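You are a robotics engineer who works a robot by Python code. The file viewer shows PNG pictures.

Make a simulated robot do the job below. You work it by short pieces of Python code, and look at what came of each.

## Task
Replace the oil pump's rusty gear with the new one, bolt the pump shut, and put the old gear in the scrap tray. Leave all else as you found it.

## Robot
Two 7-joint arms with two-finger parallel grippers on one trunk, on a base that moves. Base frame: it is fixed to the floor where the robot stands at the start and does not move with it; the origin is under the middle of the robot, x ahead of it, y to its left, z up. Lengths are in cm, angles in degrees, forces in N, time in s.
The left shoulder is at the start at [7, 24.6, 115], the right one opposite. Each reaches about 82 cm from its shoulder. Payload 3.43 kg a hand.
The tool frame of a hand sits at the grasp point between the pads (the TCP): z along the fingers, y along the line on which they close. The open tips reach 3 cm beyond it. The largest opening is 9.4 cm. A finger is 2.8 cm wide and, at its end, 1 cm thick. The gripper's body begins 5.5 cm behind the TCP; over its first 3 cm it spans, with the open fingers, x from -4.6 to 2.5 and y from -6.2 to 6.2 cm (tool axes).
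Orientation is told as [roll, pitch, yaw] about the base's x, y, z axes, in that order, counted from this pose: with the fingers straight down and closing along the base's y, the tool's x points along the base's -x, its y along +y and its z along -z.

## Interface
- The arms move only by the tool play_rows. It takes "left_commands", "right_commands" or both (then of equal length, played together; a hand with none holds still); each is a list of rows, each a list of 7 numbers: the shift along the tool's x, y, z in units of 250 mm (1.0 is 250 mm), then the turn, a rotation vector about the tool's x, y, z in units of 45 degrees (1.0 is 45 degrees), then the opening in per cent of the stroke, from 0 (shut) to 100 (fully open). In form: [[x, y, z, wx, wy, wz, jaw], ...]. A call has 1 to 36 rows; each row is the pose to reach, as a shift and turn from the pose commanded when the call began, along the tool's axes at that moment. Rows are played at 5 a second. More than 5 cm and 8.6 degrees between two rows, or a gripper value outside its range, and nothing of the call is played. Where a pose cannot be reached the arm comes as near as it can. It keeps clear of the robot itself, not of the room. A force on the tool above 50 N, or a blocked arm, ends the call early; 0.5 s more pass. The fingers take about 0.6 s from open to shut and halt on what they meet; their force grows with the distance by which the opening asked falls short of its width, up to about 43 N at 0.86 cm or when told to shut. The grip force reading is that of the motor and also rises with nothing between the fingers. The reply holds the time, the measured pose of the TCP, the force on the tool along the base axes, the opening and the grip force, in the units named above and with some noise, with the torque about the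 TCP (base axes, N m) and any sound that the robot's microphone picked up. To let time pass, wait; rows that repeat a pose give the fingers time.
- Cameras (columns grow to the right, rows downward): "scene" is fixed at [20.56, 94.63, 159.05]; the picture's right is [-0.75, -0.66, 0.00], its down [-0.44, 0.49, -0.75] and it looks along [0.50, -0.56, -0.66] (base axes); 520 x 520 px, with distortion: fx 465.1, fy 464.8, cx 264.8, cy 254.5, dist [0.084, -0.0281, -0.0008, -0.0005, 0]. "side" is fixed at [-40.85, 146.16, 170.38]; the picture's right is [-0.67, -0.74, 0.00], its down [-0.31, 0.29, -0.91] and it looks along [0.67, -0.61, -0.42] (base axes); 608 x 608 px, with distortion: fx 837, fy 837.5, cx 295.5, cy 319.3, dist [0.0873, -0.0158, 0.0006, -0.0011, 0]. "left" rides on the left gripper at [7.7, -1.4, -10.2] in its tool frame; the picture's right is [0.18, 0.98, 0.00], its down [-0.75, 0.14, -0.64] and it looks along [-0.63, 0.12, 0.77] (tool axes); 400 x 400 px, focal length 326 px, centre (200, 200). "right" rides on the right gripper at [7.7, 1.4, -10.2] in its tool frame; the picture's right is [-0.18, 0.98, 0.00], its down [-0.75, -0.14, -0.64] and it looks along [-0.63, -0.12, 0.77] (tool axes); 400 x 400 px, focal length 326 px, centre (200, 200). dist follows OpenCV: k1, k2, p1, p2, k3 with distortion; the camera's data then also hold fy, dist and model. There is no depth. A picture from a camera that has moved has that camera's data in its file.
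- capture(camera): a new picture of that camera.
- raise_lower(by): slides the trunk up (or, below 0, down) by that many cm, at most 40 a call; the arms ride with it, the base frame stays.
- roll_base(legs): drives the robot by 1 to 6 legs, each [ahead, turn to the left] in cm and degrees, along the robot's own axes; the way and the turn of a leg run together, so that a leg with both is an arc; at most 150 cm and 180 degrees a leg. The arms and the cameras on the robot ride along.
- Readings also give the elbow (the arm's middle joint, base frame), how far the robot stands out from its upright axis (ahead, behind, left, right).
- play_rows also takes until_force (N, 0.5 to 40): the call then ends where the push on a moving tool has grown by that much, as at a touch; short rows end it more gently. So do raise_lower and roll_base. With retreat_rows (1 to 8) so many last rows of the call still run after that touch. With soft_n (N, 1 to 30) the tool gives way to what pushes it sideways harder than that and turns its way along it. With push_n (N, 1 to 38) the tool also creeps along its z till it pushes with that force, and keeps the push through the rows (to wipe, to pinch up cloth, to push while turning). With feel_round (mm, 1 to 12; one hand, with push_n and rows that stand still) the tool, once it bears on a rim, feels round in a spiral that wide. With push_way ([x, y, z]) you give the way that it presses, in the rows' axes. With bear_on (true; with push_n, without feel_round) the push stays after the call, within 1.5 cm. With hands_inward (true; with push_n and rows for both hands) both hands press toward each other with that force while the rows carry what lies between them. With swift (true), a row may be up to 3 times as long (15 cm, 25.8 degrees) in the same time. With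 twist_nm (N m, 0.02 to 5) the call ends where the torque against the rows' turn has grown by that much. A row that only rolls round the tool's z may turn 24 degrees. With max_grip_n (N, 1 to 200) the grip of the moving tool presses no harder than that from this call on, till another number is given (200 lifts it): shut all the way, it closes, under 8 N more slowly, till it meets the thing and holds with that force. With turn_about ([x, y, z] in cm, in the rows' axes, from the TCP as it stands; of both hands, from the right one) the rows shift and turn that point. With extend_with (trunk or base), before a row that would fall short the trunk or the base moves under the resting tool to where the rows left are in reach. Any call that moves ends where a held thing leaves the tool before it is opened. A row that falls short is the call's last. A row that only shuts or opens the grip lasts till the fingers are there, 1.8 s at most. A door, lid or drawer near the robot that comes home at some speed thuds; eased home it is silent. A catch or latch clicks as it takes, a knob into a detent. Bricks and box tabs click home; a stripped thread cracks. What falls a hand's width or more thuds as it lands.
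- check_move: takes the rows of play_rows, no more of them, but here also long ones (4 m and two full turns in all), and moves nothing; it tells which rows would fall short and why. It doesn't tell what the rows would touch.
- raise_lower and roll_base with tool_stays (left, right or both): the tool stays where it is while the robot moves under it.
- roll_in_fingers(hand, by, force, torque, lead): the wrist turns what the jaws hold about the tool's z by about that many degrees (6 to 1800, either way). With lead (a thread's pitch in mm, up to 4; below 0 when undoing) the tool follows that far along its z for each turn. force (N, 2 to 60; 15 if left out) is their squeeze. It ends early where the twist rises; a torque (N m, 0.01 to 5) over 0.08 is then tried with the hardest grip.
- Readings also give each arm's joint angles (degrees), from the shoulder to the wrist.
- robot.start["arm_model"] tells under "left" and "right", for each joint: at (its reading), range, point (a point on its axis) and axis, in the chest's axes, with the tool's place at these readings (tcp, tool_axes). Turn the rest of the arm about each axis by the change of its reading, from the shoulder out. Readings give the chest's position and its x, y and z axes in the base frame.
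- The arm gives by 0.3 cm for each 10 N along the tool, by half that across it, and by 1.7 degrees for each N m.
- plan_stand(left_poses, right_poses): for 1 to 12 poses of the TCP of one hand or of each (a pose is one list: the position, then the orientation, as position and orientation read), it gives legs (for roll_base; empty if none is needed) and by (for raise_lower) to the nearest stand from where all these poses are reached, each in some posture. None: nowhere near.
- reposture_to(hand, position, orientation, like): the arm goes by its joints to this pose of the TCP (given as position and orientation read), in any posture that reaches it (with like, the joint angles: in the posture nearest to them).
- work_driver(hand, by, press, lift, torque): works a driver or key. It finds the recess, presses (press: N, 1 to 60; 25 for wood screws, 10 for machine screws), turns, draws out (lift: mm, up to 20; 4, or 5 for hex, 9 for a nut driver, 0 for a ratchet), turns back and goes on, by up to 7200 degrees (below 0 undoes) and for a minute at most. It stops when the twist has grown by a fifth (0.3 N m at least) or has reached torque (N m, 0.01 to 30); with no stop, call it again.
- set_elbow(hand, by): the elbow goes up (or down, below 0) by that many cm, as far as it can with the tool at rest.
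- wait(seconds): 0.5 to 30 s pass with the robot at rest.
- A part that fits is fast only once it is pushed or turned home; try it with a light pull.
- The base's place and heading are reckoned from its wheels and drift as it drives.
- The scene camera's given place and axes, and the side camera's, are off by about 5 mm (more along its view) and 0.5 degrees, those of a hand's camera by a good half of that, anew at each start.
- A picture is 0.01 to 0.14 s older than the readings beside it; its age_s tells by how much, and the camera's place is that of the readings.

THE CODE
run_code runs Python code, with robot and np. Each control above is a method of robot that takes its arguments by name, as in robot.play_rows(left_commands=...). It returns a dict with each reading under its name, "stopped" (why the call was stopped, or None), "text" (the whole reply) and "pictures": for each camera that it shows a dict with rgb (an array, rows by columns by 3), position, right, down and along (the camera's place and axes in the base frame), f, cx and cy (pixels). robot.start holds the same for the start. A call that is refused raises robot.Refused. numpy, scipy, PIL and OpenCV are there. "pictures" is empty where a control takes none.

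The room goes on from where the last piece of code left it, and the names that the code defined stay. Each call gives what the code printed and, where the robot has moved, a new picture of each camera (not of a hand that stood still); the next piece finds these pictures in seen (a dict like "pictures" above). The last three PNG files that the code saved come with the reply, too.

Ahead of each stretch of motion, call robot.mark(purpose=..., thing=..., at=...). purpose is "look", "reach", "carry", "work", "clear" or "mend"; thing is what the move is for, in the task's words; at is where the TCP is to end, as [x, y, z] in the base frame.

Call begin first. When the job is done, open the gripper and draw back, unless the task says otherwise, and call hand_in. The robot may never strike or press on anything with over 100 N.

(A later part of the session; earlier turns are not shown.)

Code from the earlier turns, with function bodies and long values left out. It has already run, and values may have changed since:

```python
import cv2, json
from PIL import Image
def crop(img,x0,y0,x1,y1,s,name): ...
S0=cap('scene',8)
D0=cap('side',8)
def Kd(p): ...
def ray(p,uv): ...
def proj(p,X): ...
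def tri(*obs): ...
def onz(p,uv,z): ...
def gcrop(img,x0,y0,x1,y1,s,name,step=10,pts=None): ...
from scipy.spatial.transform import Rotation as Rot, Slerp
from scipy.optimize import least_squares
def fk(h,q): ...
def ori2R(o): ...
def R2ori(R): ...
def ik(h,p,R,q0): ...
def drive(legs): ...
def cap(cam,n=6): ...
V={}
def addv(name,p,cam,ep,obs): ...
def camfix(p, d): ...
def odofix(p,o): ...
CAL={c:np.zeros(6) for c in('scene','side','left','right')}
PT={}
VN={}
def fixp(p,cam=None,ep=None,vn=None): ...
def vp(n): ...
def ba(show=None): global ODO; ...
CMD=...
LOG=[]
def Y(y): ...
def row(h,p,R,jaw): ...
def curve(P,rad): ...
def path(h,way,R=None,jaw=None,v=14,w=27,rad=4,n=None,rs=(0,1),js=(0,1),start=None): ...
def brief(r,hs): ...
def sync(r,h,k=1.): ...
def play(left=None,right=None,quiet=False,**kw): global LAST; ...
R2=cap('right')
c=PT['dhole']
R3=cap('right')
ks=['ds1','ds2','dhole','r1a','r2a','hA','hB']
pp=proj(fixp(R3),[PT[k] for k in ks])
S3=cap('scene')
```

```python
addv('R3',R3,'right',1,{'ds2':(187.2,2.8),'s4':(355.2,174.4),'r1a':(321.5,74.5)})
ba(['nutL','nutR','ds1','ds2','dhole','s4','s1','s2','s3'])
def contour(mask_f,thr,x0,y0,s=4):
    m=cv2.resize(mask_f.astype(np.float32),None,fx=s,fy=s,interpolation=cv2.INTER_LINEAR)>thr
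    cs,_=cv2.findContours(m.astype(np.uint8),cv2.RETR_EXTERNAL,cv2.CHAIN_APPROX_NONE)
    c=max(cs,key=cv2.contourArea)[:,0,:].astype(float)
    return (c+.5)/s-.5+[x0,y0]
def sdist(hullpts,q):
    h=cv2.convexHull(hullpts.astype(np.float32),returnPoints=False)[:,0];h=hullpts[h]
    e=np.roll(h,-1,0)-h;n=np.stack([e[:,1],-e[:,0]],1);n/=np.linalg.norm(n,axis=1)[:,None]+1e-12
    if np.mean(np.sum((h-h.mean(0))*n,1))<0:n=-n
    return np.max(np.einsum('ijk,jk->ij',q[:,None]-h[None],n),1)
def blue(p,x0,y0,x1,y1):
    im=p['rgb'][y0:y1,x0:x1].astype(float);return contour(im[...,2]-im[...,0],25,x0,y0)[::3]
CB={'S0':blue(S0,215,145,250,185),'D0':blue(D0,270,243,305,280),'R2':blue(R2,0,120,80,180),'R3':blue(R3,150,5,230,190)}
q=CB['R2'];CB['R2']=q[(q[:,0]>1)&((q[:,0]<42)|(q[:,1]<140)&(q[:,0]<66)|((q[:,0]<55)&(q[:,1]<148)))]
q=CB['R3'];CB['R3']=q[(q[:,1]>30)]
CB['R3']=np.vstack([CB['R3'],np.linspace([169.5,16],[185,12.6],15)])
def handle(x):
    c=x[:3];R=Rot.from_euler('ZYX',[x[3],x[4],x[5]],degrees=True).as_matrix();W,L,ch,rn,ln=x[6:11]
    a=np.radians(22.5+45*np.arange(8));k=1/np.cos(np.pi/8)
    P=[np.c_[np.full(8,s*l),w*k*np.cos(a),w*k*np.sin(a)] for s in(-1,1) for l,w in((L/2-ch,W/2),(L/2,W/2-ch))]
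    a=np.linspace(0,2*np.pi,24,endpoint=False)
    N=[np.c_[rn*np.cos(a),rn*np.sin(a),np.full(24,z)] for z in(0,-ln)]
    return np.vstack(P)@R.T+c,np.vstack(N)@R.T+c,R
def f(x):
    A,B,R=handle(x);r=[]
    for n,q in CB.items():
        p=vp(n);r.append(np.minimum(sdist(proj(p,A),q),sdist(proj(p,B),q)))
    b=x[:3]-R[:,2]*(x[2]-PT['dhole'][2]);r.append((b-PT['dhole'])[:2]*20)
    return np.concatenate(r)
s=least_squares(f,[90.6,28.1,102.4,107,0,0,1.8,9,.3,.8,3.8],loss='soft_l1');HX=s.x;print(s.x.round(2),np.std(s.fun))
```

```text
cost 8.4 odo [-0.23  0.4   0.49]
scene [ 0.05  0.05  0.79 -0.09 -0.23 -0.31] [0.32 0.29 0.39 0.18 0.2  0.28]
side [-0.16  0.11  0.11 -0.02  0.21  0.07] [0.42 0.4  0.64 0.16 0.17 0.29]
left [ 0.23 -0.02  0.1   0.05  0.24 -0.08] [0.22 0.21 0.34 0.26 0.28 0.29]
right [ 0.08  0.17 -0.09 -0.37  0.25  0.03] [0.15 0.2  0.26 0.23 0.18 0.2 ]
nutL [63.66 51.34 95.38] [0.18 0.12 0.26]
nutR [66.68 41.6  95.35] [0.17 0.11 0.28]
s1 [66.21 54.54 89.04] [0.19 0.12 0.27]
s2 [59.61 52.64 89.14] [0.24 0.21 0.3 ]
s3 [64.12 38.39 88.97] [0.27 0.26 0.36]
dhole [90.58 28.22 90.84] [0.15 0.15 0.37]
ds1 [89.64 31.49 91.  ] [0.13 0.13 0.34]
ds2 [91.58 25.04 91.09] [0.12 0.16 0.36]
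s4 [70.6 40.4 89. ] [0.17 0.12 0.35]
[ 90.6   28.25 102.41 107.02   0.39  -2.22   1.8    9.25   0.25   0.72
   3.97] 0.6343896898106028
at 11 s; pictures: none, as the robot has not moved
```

```python
CMD['right'][0][2]-=0.13
robot.mark(purpose='reach',thing='nut driver',at=[90.6,28.25,102.4])
G=np.array([90.6,28.22,102.4])
P_=path('right',[G],Y(107),jaw=3.2,v=8)
r=play(right=P_+[(G,Y(107),0)]*3)
R4=cap('right')
gcrop(R4['rgb'],100,0,300,270,4,'a.png')
```

```text
right t 13.5 p [90.68, 28.18, 102.46] o [-0.3, 0.0, 107.1] F [0.2, 0.3, 0.2] T [0.01, 0.02, -0.01] open 2.17 grip 42.2 q [117.0, 24.4, 48.8, 59.8, -25.1, -95.5, -36.1] | cmd [ 90.6   28.22 102.4 ] [  0.   0. 107.]
  STOP: None ["right joints allow a turn about the tool's z of: [240.0, -150.0]"]
at 14 s; pictures: scene, right, side, a.png
```

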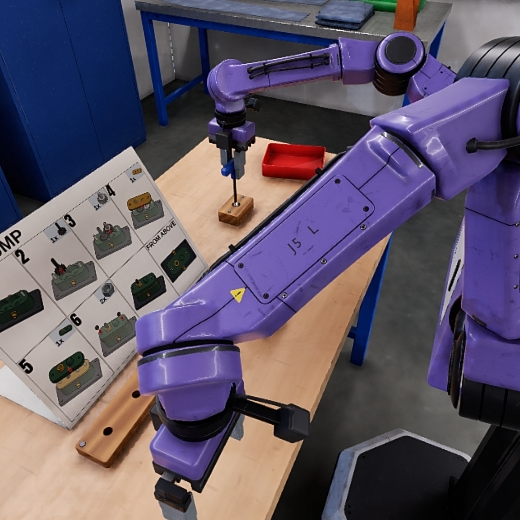

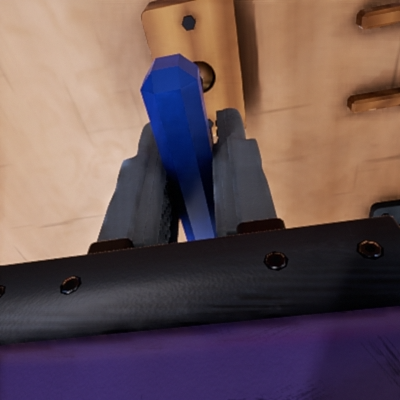

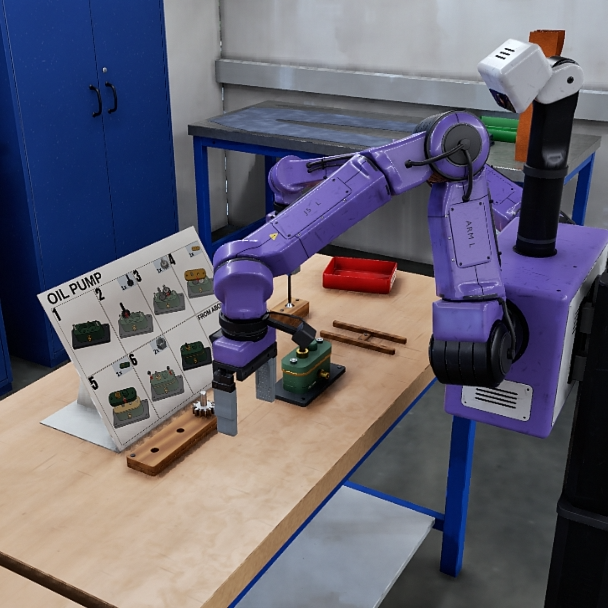

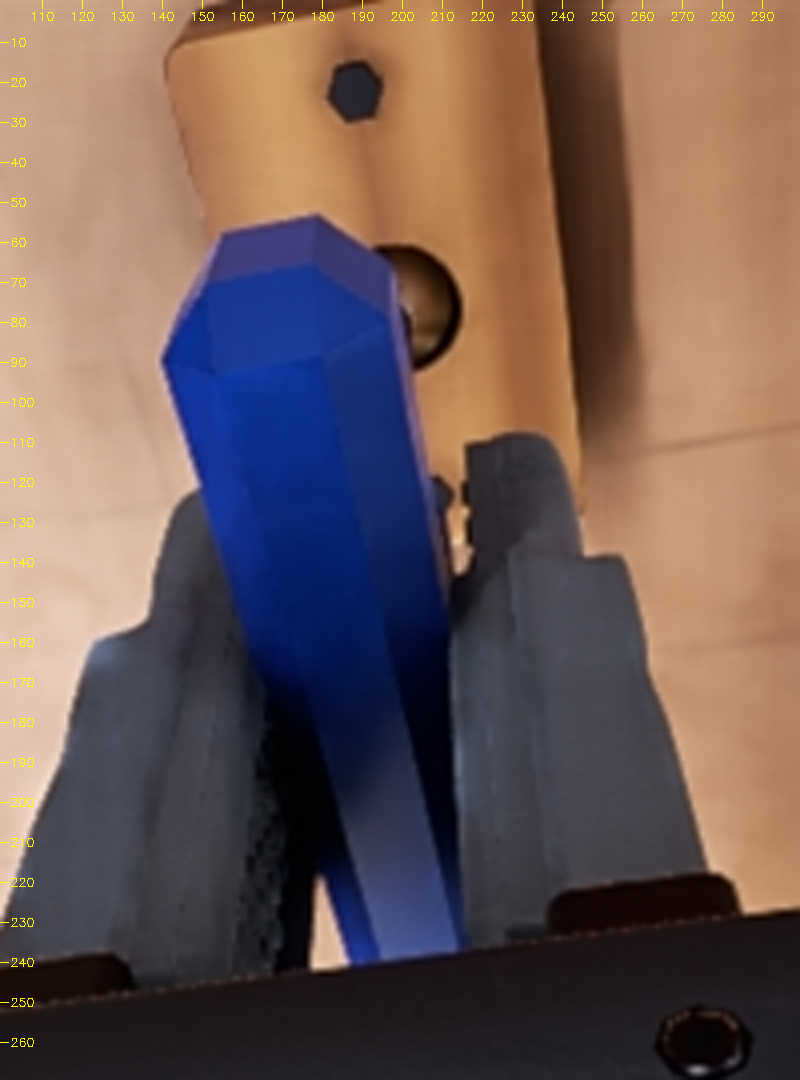

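```python
addv('R4',R4,'right',1,{'ds2':(188.2,22.3),'dhole':(199.5,76.2)})
GDRV=[G.copy(),Y(107)]
robot.mark(purpose='carry',thing='nut driver to the first nut',at=[63.7,51.3,110])
r=play(right=path('right',[G+[0,0,9.5],[73,39,114]],Y(107),v=11,rad=5))
R5=cap('right');D5=cap('side');S5=cap('scene')
ks=['nutL','nutR','boss','shaft','s1','s2','s3','s4']
pp=proj(fixp(R5),[PT[k] for k in ks]);print(dict(zip(ks,pp.round(1).tolist())))
gcrop(R5['rgb'],170,30,330,200,7,'a.png',pts=pp)
gcrop(D5['rgb'],260,230,360,400,7,'b.png')
```

```text
right t 16.6 p [72.94, 39.02, 114.03] o [0.1, 0.0, 107.1] F [0.4, -0.8, -1.3] T [0.0, -0.01, -0.03] open 2.17 grip 43.5 q [138.9, 18.0, 54.2, 84.5, -11.6, -99.6, -9.2] | cmd [ 73.  39. 114.] [  0.   0. 107.]
  STOP: None ["right joints allow a turn about the tool's z of: [200.0, -220.0]"]
{'nutL': [269.3, 174.8], 'nutR': [263.7, 84.2], 'boss': [266.8, 121.6], 'shaft': [272.5, 163.9], 's1': [235.8, 164.2], 's2': [289.4, 157.1], 's3': [286.8, 31.0], 's4': [219.1, 44.7]}
at 17 s; pictures: scene, right, side, a.png, b.png
```

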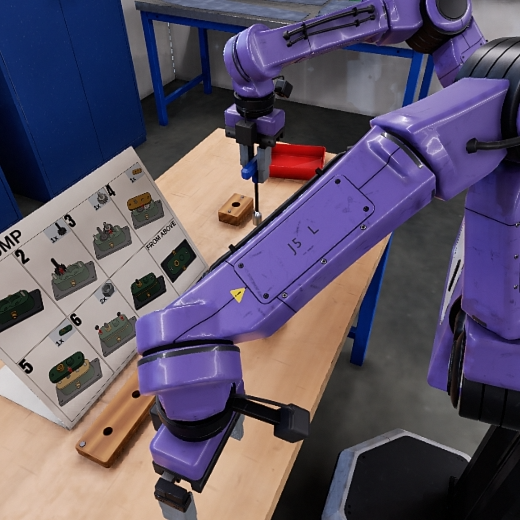

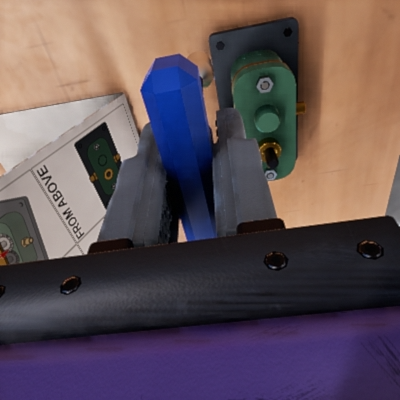

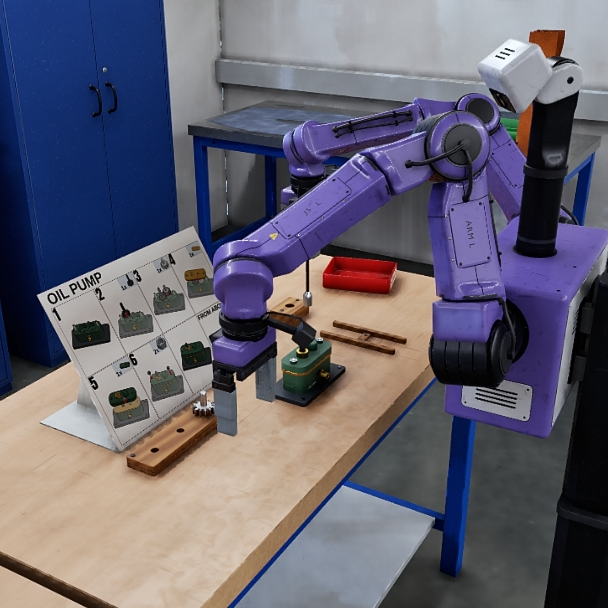

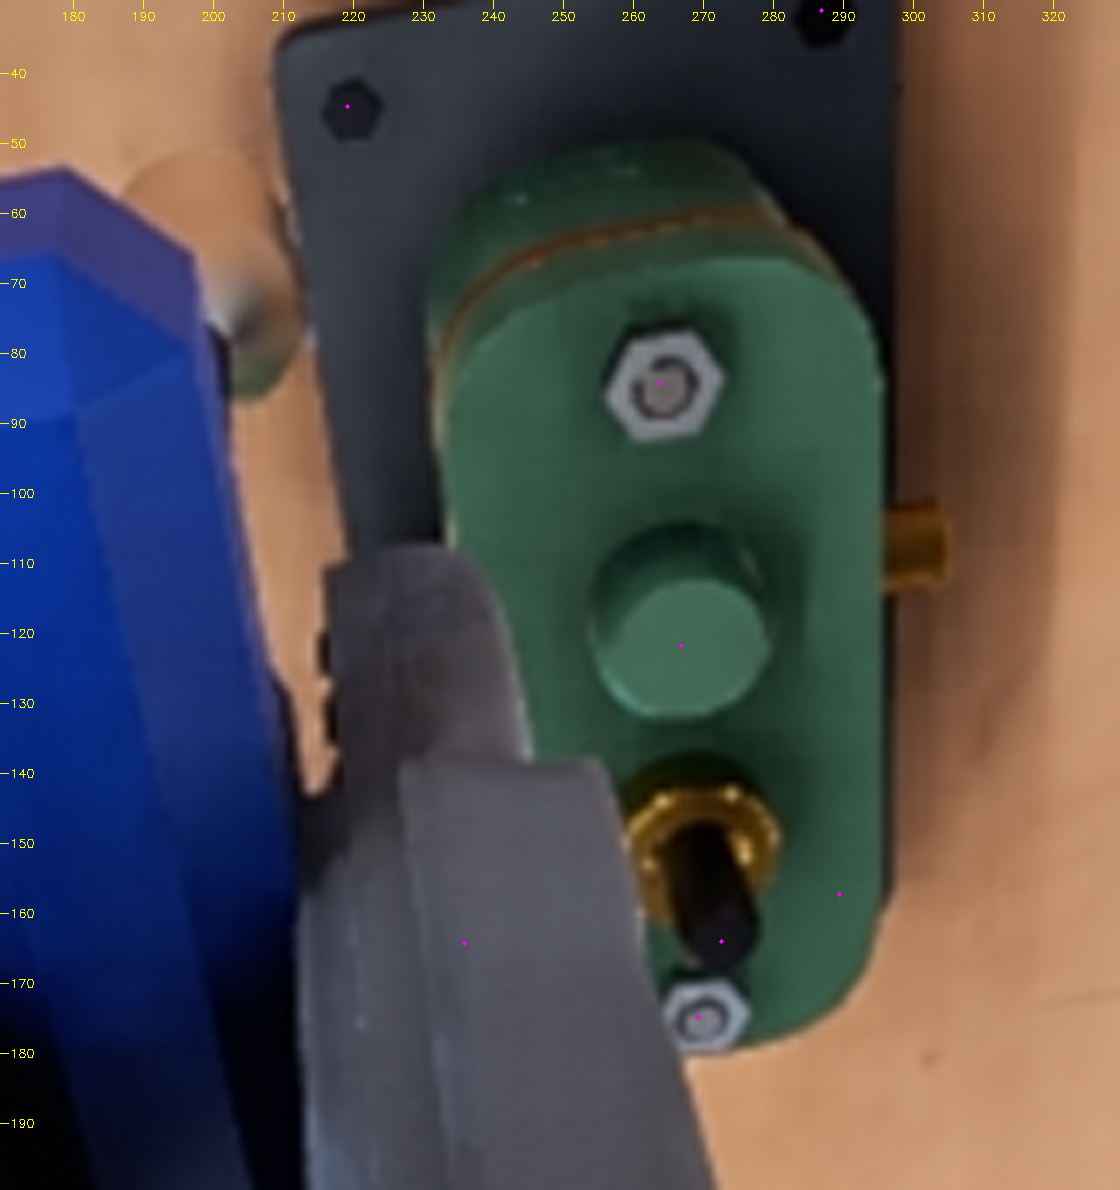

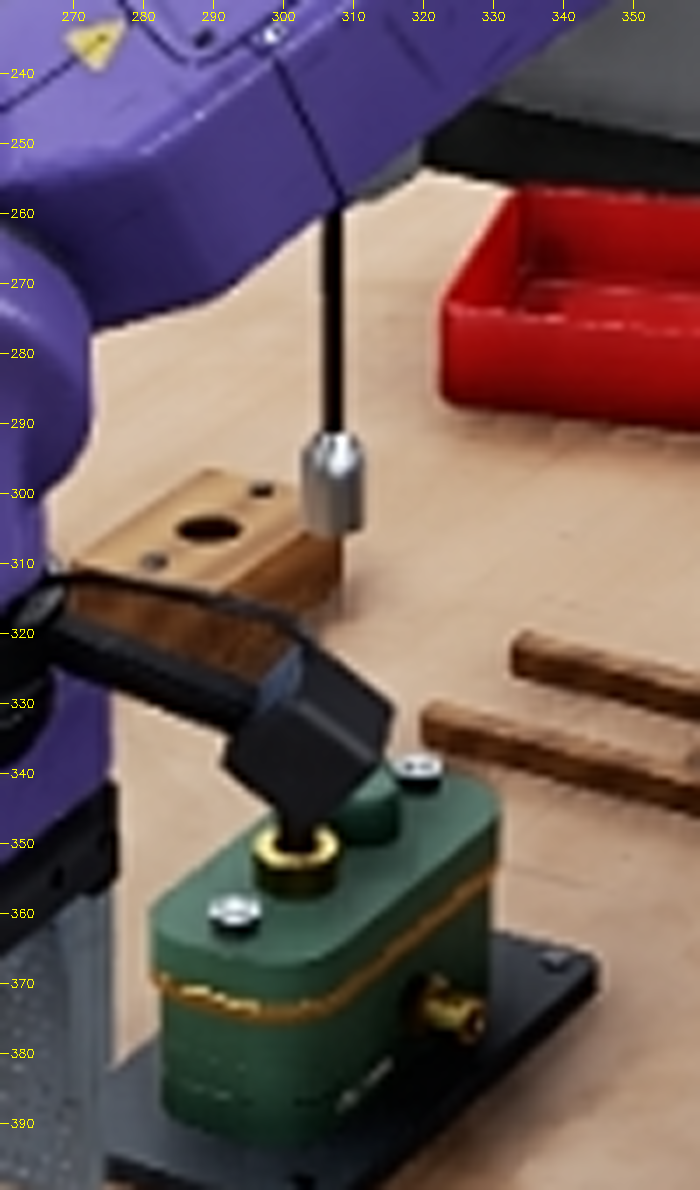

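```python
addv('R5',R5,'right',1,{'nutR':(264.4,84.7),'nutL':(269.9,174.7),'boss':(267.5,122.2),'bush':(269.9,151),'s4':(219.8,45.1),'s3':(287.2,31.6),'shaft':(273,163.8)})
ba(['nutL','nutR','boss','bush','shaft','ds1','ds2','dhole','s4','s1','s2','s3'])
def cyl(c,r,z0,z1,n=32):
    a=np.linspace(0,2*np.pi,n,endpoint=False)
    return np.vstack([np.c_[c[0]+r*np.cos(a),c[1]+r*np.sin(a),np.full(n,z)] for z in(z0,z1)])
qR=np.array([(188,56.5),(193,52.3),(198,51.2),(203,52),(208,57),(210.7,64),(212.5,71),(212.8,76),(210,84),(205,87)])
qD=np.array([(307.4,305.9),(302.8,297),(302.9,302),(311.8,297),(311.8,302)])
def f(x):
    A=cyl(x[:2],x[4],x[2],x[3])
    return np.r_[sdist(proj(vp('R5'),A),qR),sdist(proj(fixp(D5),A),qD)]
s=least_squares(f,[73,39,100,102,.9]);print(s.x.round(2),s.fun.round(1))
gcrop(S5['rgb'],225,140,290,240,10,'a.png',pts=proj(fixp(S5),cyl(s.x[:2],s.x[4],s.x[2],s.x[3],12)))
for n,cs in (('R5',[(255.8,86),(260,77.6),(269,76.7),(273,83.5),(269,91.8),(260,92.7)]),('R2',[(328.6,46),(334.5,37.3),(343.3,37),(346,45.3),(340,53.6),(331.5,54)])):
    H=np.array([onz(vp(n),c,PT['nutR'][2]) for c in cs]);d=H-H.mean(0);print(H.mean(0),np.linalg.norm(d,axis=1).round(2),(np.degrees(np.arctan2(d[:,1],d[:,0]))%60).round(0))
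d=np.array([onz(vp('R1'),c,PT['nutL'][2]) for c in [(205.3,3),(206,13),(214.5,17),(222,11.2),(221,1.3)]])-PT['nutL'];print(np.linalg.norm(d,axis=1).round(2),(np.degrees(np.arctan2(d[:,1],d[:,0]))%60).round(0))
```

```text
cost 12.2 odo [-0.22  0.26  0.61]
scene [ 0.12  0.12  0.68 -0.07 -0.27 -0.23] [0.31 0.29 0.37 0.17 0.19 0.25]
side [-0.14  0.15 -0.03 -0.    0.2   0.16] [0.42 0.39 0.59 0.15 0.16 0.25]
left [ 0.26 -0.04  0.1   0.06  0.28 -0.05] [0.22 0.2  0.34 0.25 0.28 0.28]
right [ 0.07  0.14 -0.22 -0.42  0.28 -0.03] [0.11 0.18 0.23 0.18 0.16 0.15]
nutL [63.59 51.33 95.38] [0.08 0.08 0.25]
nutR [66.62 41.58 95.36] [0.08 0.07 0.26]
shaft [64.55 48.16 98.04] [0.08 0.07 0.25]
boss [65.66 44.77 96.17] [0.08 0.07 0.25]
bush [64.55 48.15 95.84] [0.09 0.08 0.26]
s1 [66.14 54.54 89.05] [0.1  0.08 0.27]
s2 [59.54 52.63 89.14] [0.18 0.18 0.29]
s3 [64.08 38.39 88.97] [0.09 0.08 0.27]
dhole [90.61 28.19 90.83] [0.09 0.09 0.29]
ds1 [89.67 31.47 90.99] [0.1  0.08 0.3 ]
ds2 [91.65 25.   91.06] [0.09 0.09 0.3 ]
s4 [70.56 40.4  88.97] [0.08 0.08 0.29]
[ 72.94  39.   100.2  102.31   0.95] [-0.   0.2  0.2  0.2 -0.8 -0.7  0.4  0.5  0.6 -0.5  0.  -0.1 -0.2 -0.2
 -0.1]
[66.61805565 41.59569594 95.35860973] [0.78 0.81 0.79 0.76 0.82 0.8 ] [15. 13. 13. 15. 14. 13.]
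[66.63047469 41.58380484 95.35860973] [0.79 0.83 0.8  0.79 0.82 0.81] [17. 17. 19. 16. 17. 20.]
[0.81 0.82 0.81 0.85 0.8 ] [16. 14. 17. 16. 13.]
at 17 s; pictures: a.png
```

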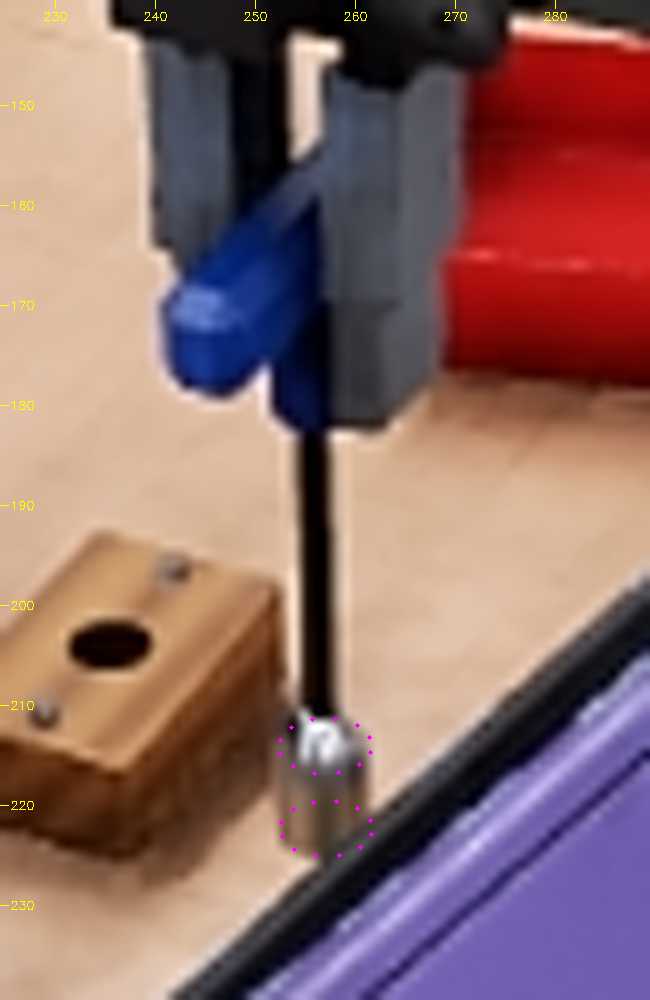

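```python
NL=PT['nutL'].copy();NR=PT['nutR'].copy();DL=13.8
tgt=NL+[0,0,DL+.65]
robot.mark(purpose='carry',thing='nut driver to the left nut',at=tgt.round(2).tolist())
r=play(right=path('right',[[NL[0]+.3,NL[1]+.1,114],tgt],Y(107),v=10,rad=3))
R6=cap('right');D6=cap('side')
pp=proj(fixp(R6),[PT[k] for k in ks]);print(dict(zip(ks,pp.round(1).tolist())))
gcrop(R6['rgb'],130,0,280,130,7,'a.png',pts=pp)
gcrop(D6['rgb'],265,320,345,400,10,'b.png')
```

```text
right t 19.0 p [63.52, 51.3, 109.79] o [0.0, 0.0, 107.1] F [0.7, 1.0, -1.6] T [-0.02, 0.01, 0.0] open 2.17 grip 43.4 q [135.5, -1.7, 59.4, 79.3, -10.4, -91.0, 0.2] | cmd [ 63.59  51.33 109.83] [  0.   0. 107.]
  STOP: None ["right joints allow a turn about the tool's z of: [100.0, -230.0]"]
{'nutL': [197.7, 62.5], 'nutR': [162.3, -129.1], 'boss': [175.3, -51.9], 'shaft': [187.9, 22.0], 's1': [166.9, 72.2], 's2': [239.5, 59.9], 's3': [212.9, -181.5], 's4': [110.9, -153.0]}
at 19 s; pictures: scene, right, side, a.png, b.png
```

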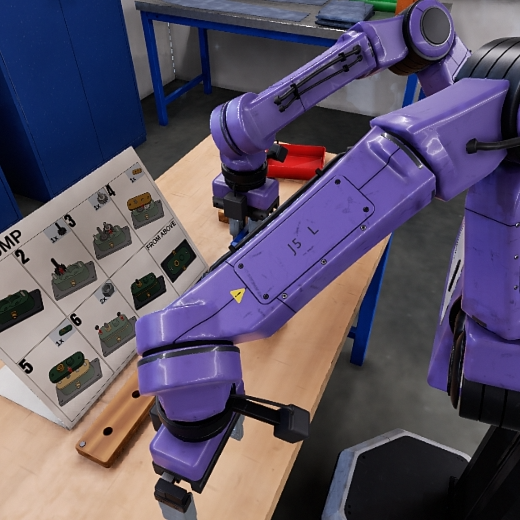

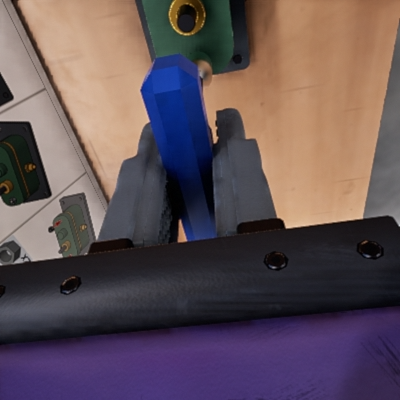

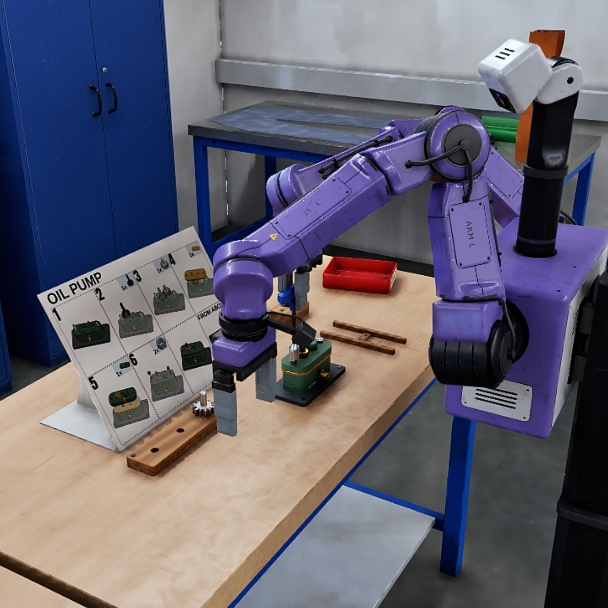

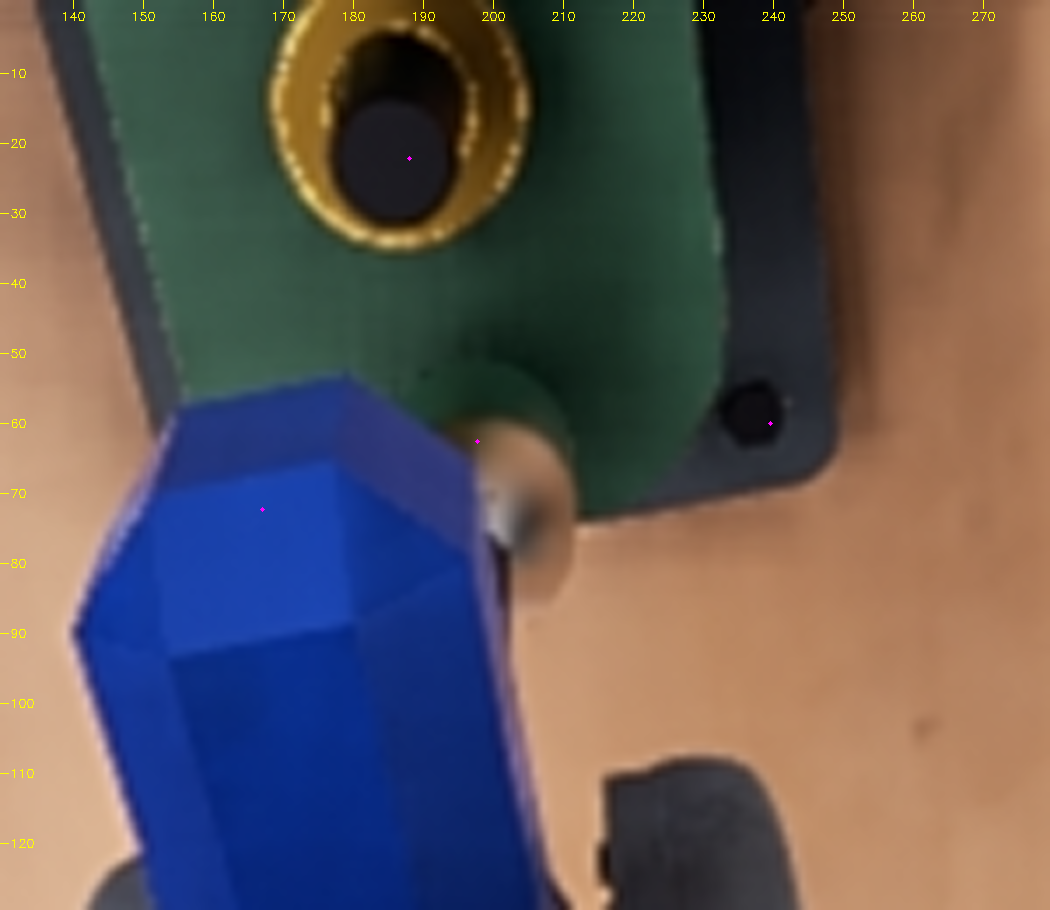

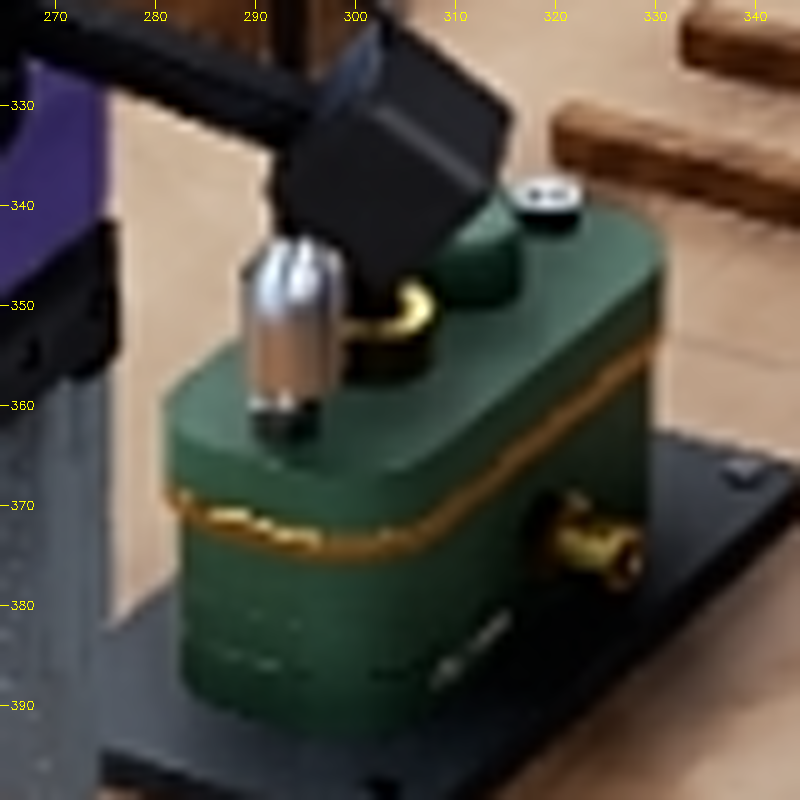

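```python
addv('R6',R6,'right',1,{'shaft':(185.8,22.8),'bush':(186.6,15),'s2':(237,58.4)})
ba(['nutL','nutR','boss','bush','shaft'])
def viewtool(n):
    # pose of the tool that the adjusted view implies
    p=V[n][0];q=camfix(p,VN[n]);return cam2tool(q,p['cam'])
def cam2tool(q,cam):
    s0=robot.start['pictures'][cam];Rt=ori2R(robot.start[cam+'_orientation'])
    sg=1 if cam=='right' else -1
    t=np.array([7.7,1.45*sg,-10.2]);Rc=HE[cam][1]
    R=np.array([q['right'],q['down'],q['along']]).T@Rc.T
    return q['position']-R@HE[cam][0],R
# nominal hand-eye, from pictures and readings taken together
HE={}
for cam,prs in (('right',[(R2,0),(R3,1),(R4,2),(R5,3),(R6,4)]),):
    ts=[];Rs=[]
    for p,i in prs:
        rr=LOG[i][0];R=ori2R(rr[cam+'_orientation'])
        ts.append(R.T@(p['position']-rr[cam+'_position']));Rs.append(R.T@np.array([p['right'],p['down'],p['along']]).T)
    print(np.round(ts,2));HE[cam]=(np.mean(ts,0),Rot.from_matrix(Rs).mean().as_matrix())
    print([np.degrees(Rot.from_matrix(HE[cam][1].T@x).as_rotvec()).round(2) for x in Rs])
print(HE)
for n,i in (('R2',0),('R3',1),('R4',2),('R5',3),('R6',4)):
    p,R=viewtool(n);p2,R2_=cam2tool(V[n][0],'right');print(n,p.round(2),R2ori(R).round(2),'pic',p2.round(2),R2ori(R2_).round(2),'read',LOG[i][0]['right_position'],'cmd',LOG[i][1]['right'][0].round(2))
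```

```text
cost 13.5 odo [-0.32  0.32  0.45]
scene [ 0.01  0.14  0.73 -0.06 -0.29 -0.25] [0.3  0.29 0.35 0.17 0.19 0.24]
side [-0.18  0.19  0.01  0.01  0.17  0.14] [0.42 0.39 0.56 0.15 0.16 0.24]
left [ 0.23 -0.    0.12  0.03  0.24 -0.08] [0.21 0.2  0.34 0.25 0.27 0.28]
right [ 0.14  0.15 -0.2  -0.45  0.18  0.07] [0.09 0.17 0.21 0.18 0.13 0.12]
nutL [63.62 51.38 95.41] [0.06 0.06 0.25]
nutR [66.63 41.64 95.39] [0.06 0.06 0.25]
shaft [64.58 48.22 98.07] [0.06 0.05 0.25]
boss [65.67 44.82 96.2 ] [0.06 0.06 0.25]
bush [64.58 48.21 95.87] [0.06 0.06 0.26]
[[  7.63   1.49 -10.16]
 [  7.73   1.51 -10.21]
 [  7.66   1.33 -10.16]
 [  7.75   1.38 -10.2 ]
 [  7.81   1.29 -10.33]]
[array([ 0.07, -0.09,  0.13]), array([ 0.05, -0.08, -0.03]), array([ 0.06,  0.05, -0.12]), array([-0.06, -0.02, -0.01]), array([-0.12,  0.12,  0.03])]
{'right': (array([  7.71687375,   1.39989415, -10.21112336]), array([[-0.18402724, -0.7528927 , -0.63189126],
       [ 0.98292026, -0.141821  , -0.11727984],
       [-0.00131631, -0.64268141,  0.76613241]]))}
R2 [ 75.06  31.99 116.78] [-8.000e-02  5.000e-02  5.495e+01] pic [ 75.04  31.97 116.76] [-0.07  0.06 54.95] read [75.06, 31.87, 116.82] cmd [ 75.  32. 117.]
R3 [ 90.53  28.08 109.34] [ 1.2000e-01 -4.0000e-02  1.0716e+02] pic [ 90.5   28.09 109.33] [ 1.3000e-01 -4.0000e-02  1.0717e+02] read [90.59, 28.14, 109.34] cmd [ 90.6   28.05 109.37]
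R4 [ 90.66  28.22 102.39] [-3.0000e-01  7.0000e-02  1.0723e+02] pic [ 90.72  28.24 102.4 ] [-3.2000e-01  7.0000e-02  1.0723e+02] read [90.68, 28.18, 102.46] cmd [ 90.6   28.22 102.4 ]
R5 [ 73.03  39.02 114.03] [ 4.0000e-02 -6.0000e-02  1.0707e+02] pic [ 72.97  39.   114.02] [ 7.000e-02 -5.000e-02  1.071e+02] read [72.94, 39.02, 114.03] cmd [ 73.  39. 114.]
R6 [ 63.59  51.25 109.92] [  0.11  -0.14 107.16] pic [ 63.62  51.27 109.93] [ 9.0000e-02 -1.4000e-01  1.0715e+02] read [63.52, 51.3, 109.79] cmd [ 63.59  51.33 109.83]
at 19 s; pictures: none, as the robot has not moved
```

```python
HE['right']=(np.array([7.7,1.42,-10.2]),HE['right'][1])
robot.mark(purpose='work',thing='left nut: undo it with the nut driver',at=[63.6,51.4,108.7])
r=robot.work_driver(hand='right',by=-720,press=10,lift=9)
print(r['text']);WD1=r
R7=cap('right');D7=cap('side')
gcrop(R7['rgb'],130,0,280,130,7,'a.png')
gcrop(D7['rgb'],265,320,345,400,10,'b.png')
```

```text
time: 63.9
left_position: [39.98, 81.45, 109.58]
left_orientation: [0.0, 0.0, 19.2]
left_ft_force: [-0.8, 0.3, -0.5]
left_mean force: [-0.08, 0.08, 0.05]
left_wrist_torque: [0.01, 0.01, 0.0]
left_opening: 9.39
left_grip_force: 0.0
left_joint angles: [169.5, -13.5, -43.4, 123.3, 39.2, -70.3, -33.3]
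left_elbow: [29.79, 53.35, 142.82]
right_position: [63.93, 50.85, 109.37]
right_orientation: [0.8, -2.6, -74.8]
right_ft_force: [0.6, 0.6, 4.4]
right_mean force: [0.11, -0.09, 2.2]
right_wrist_torque: [-0.02, -0.03, -0.01]
right_opening: 2.17
right_grip_force: 42.9
right_joint angles: [104.9, 4.6, 94.6, 78.9, -33.3, -125.8, -145.9]
right_elbow: [63.37, 18.5, 122.62]
trunk travel left (down, up): [-73.0, 11.0]
robot x, y, heading: [22.52, 29.53, 19.3]
stands out: [51.7, 27.2, 49.5, 31.0]
chest position: [22.45, 29.54, 115.18]
chest axes: [[0.9441, 0.3298, 0.0003], [-0.3298, 0.9441, 0.0], [-0.0002, -0.0001, 1.0]]
turned: 0.0
stopped: the bit has found no recess
at 64 s; pictures: scene, right, side, a.png, b.png
```

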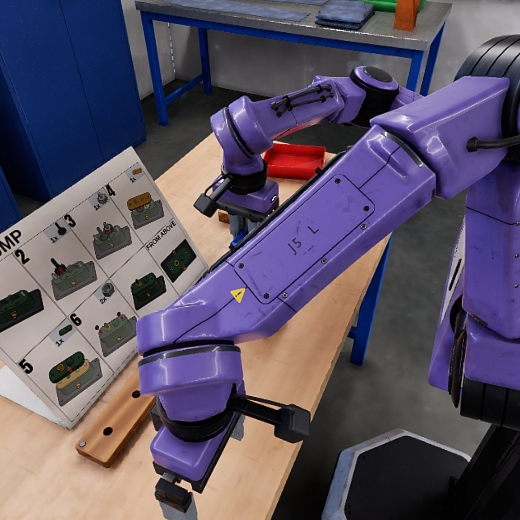

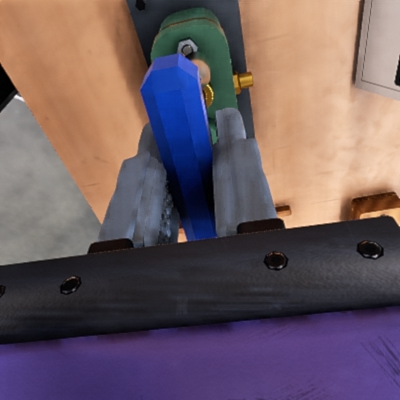

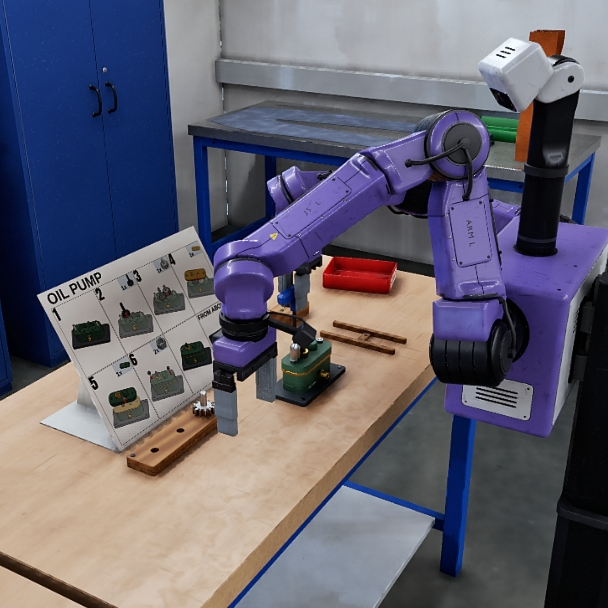

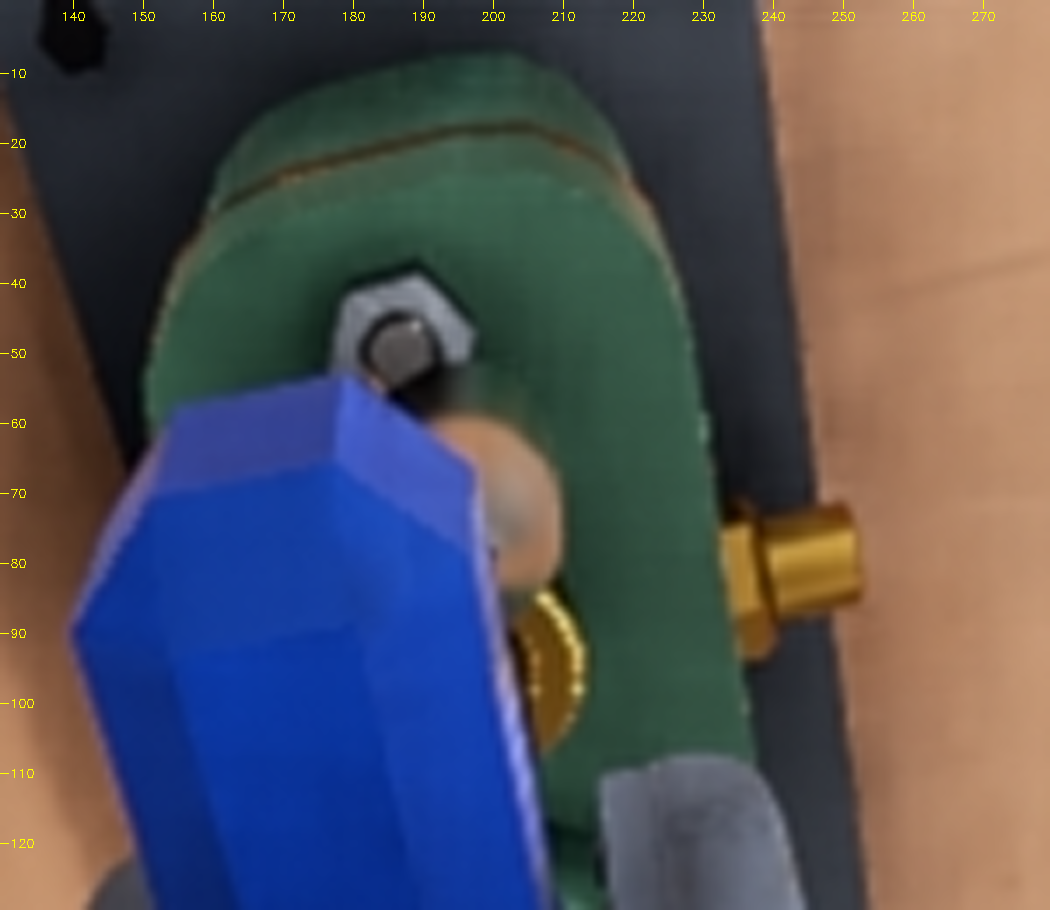

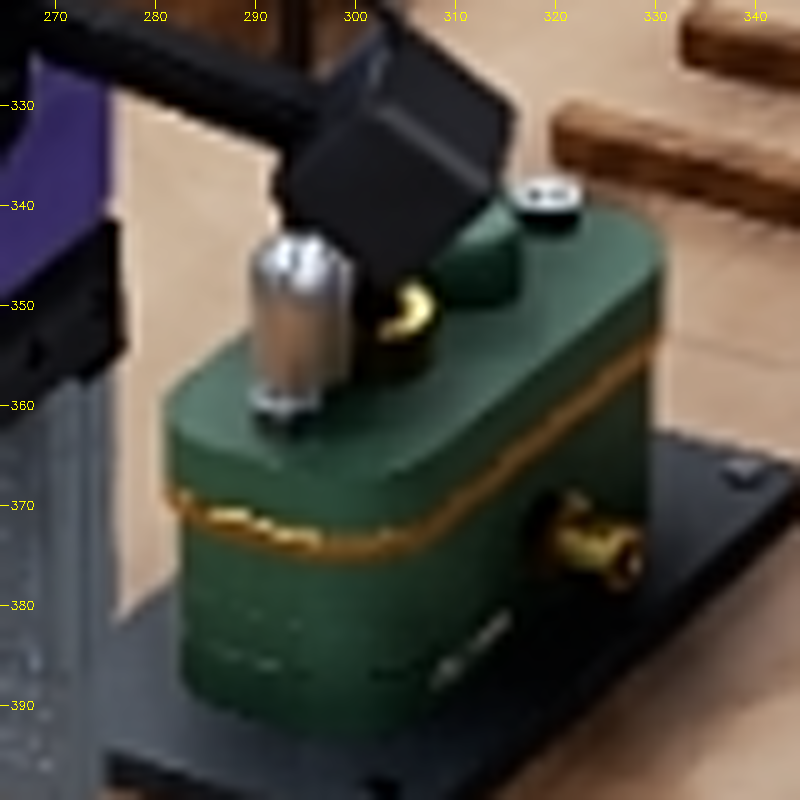

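```python
pp=proj(fixp(R7),[PT[k] for k in ks+['bush']]);print(dict(zip(ks+['bush'],pp.round(1).tolist())))
def side_by_side(items,name):
    ims=[]
    for it in items:
        gcrop(*it[:6],'t.tmp.bmp',pts=it[6] if len(it)>6 else None,step=5 if it[5]>=14 else 10);ims.append(np.array(Image.open('t.tmp.bmp')))
    H=max(i.shape[0] for i in ims)
    Image.fromarray(np.hstack([np.pad(i,((0,H-i.shape[0]),(0,4),(0,0))) for i in ims])).save(name)
def gam(im,g=.6): return (255*(im/255.)**g).astype(np.uint8)
side_by_side([(gam(R6['rgb']),168,30,220,95,14),(gam(R7['rgb']),168,30,220,95,14,pp)],'a.png')
side_by_side([(D5['rgb'],280,338,310,372,20),(D7['rgb'],280,338,310,372,20)],'b.png')
print(cam2tool(R7,'right')[0],R2ori(cam2tool(R7,'right')[1]))
```

```text
{'nutL': [187.4, 48.9], 'nutR': [214.2, 162.8], 'boss': [207.6, 136.9], 'shaft': [198.2, 108.9], 's1': [222.4, -18.4], 's2': [140.2, 3.4], 's3': [185.0, 150.7], 's4': [245.3, 138.7], 'bush': [197.6, 95.4]}
[ 63.99441704  50.94947209 109.42046274] [  0.83590997  -2.52935967 -74.75559321]
at 64 s; pictures: a.png, b.png
```

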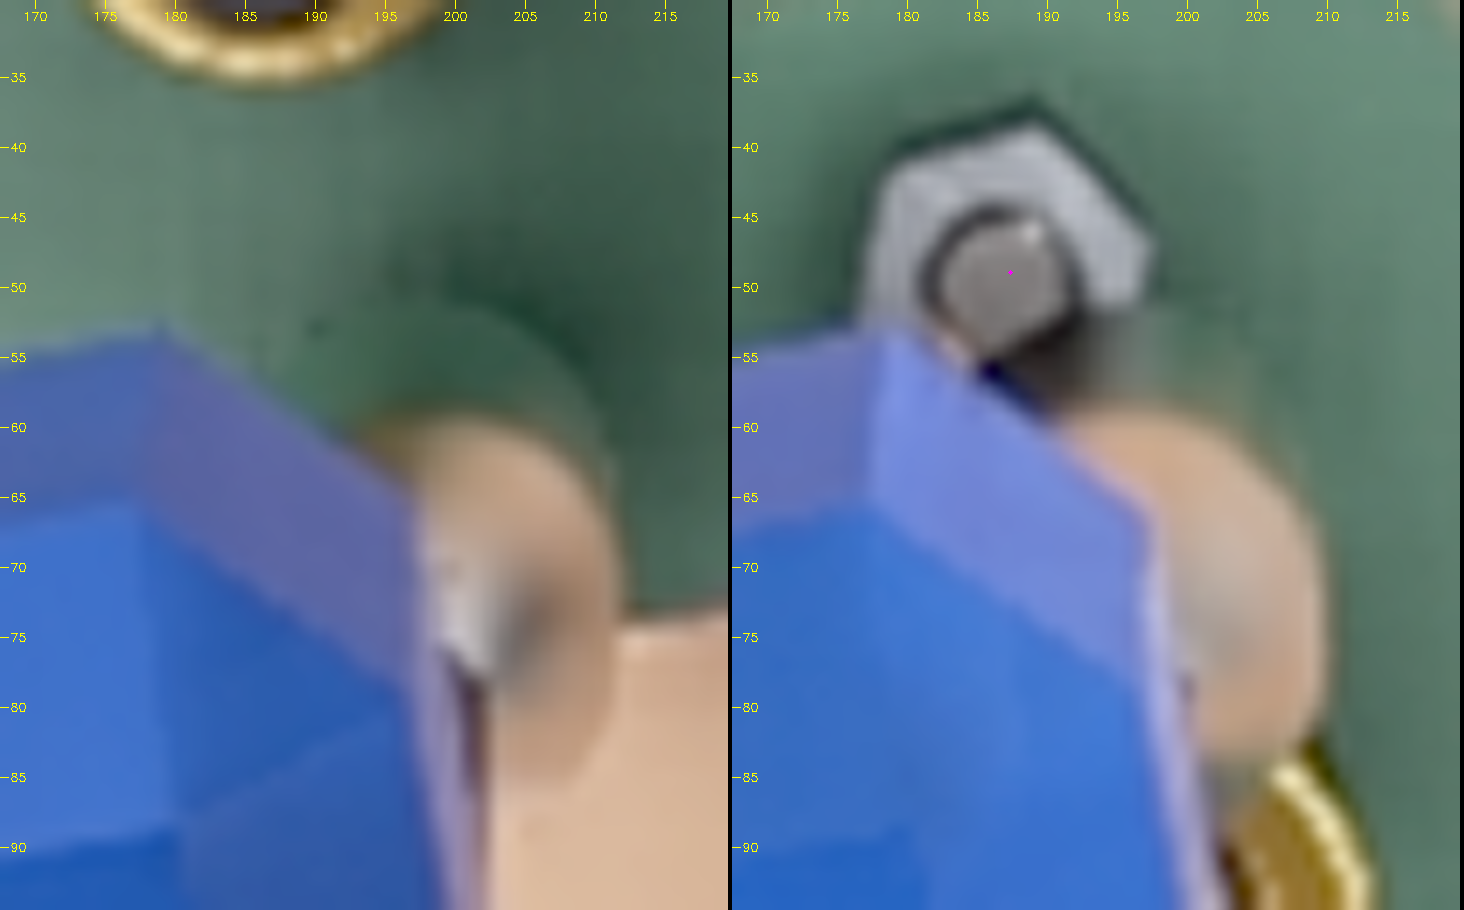

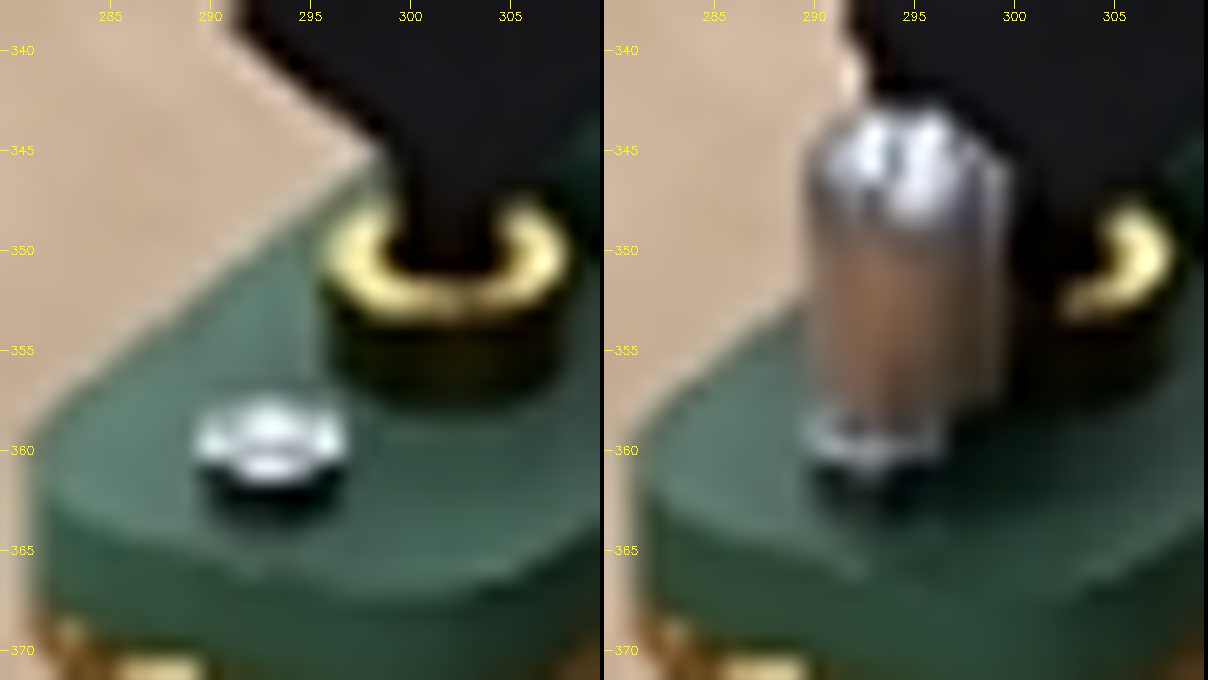

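```python
addv('R7',R7,'right',1,{'nutL':(186.9,49.7),'s2':(140,4.2)})
ba(['nutL','nutR','boss','bush','shaft'])
d=np.array([onz(vp('R7'),c,PT['nutL'][2]) for c in [(178.5,41.7),(189.2,38.2),(197.7,47)]])-PT['nutL'];print(np.linalg.norm(d,axis=1).round(2),(np.degrees(np.arctan2(d[:,1],d[:,0]))%60).round(0))
def toolcam(cam):
    t,R=HE[cam];p={'position':t,'right':R[:,0],'down':R[:,1],'along':R[:,2],'f':326.1,'cx':200.,'cy':200.}
    return camfix(p,CAL[cam])
M=np.diag([1,-1,1.]);HE['left']=(M@HE['right'][0],M@HE['right'][1]@np.diag([-1,1,1.]))
def onax(p,uv,ax,val):
    o,v=ray(p,uv);return o+v*(val-o[ax])/v[ax]
tc=toolcam('right')
for uv in [(87.8,133),(109,179)]:print('tipA',onax(tc,uv,1,-4.7).round(2),onax(tc,uv,2,3).round(2))
for uv in [(298.8,96.2),(299.5,148),(322,95)]:print('tipB',onax(tc,uv,1,4.7).round(2),onax(tc,uv,2,3).round(2))
for uv in [(122.5,127.3),(141,174),(259.5,103.5),(283,102.5)]:print('tip6',onax(tc,uv,2,3).round(2))
for uv in [(216,110.5),(239,110)]:print('tip2.17',onax(tc,uv,2,3).round(2))
def sockfit(q):
    s=least_squares(lambda x:sdist(proj(toolcam('right'),cyl(x,.95,11.7,13.8)),np.array(q,float)),[0,0]);return s.x.round(3),s.fun.round(1)
print(sockfit(qR),sockfit([(185,55.3),(192.5,51.5),(209.8,75),(208.8,81.5),(203,86.3)]))
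sync(WD1,'right')
up=[CMD['right'][0]+[0,0,.8],CMD['right'][1],0]
rows=[row('right',*up)]
print(robot.check_move(right_commands=[[0,0,-.03,0,0,a/45,0] for a in range(20,341,20)])['text'])
```

```text
cost 13.6 odo [-0.3   0.3   0.46]
scene [ 0.03  0.15  0.72 -0.05 -0.28 -0.25] [0.3  0.28 0.35 0.16 0.18 0.24]
side [-0.17  0.2   0.01  0.02  0.18  0.14] [0.42 0.38 0.56 0.14 0.16 0.24]
left [ 0.23 -0.01  0.12  0.04  0.23 -0.08] [0.21 0.2  0.34 0.25 0.26 0.28]
right [ 0.16  0.16 -0.23 -0.43  0.17  0.05] [0.07 0.17 0.2  0.14 0.12 0.11]
nutL [63.6  51.36 95.42] [0.04 0.04 0.24]
nutR [66.62 41.62 95.41] [0.04 0.04 0.25]
shaft [64.56 48.2  98.08] [0.04 0.04 0.24]
boss [65.66 44.81 96.22] [0.04 0.04 0.24]
bush [64.56 48.2  95.89] [0.04 0.05 0.25]
[0.78 0.78 0.78] [22. 22. 18.]
tipA [ 1.46 -4.7   2.77] [ 1.36 -4.81  3.  ]
tipA [-1.19 -4.7   2.79] [-1.33 -4.8   3.  ]
tipB [1.45 4.7  2.78] [1.35 4.75 3.  ]
tipB [-0.96  4.7   2.53] [-1.27  4.81  3.  ]
tipB [ 2.82  4.7  -0.33] [1.22 5.73 3.  ]
tip6 [ 1.34 -3.14  3.  ]
tip6 [-1.34 -3.09  3.  ]
tip6 [1.33 3.08 3.  ]
tip6 [1.19 4.08 3.  ]
tip2.17 [1.36 1.17 3.  ]
tip2.17 [1.19 2.17 3.  ]
(array([-0.034,  0.116]), array([-0. ,  0.1,  0.1,  0.2, -0.7, -0.7,  0.5,  0.5,  0.6, -0.5])) (array([ 0.044, -0.043]), array([ 0.7, -0.4, -0. ,  0.7, -0.3]))
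every row is in reach
at 64 s; pictures: scene, side
```

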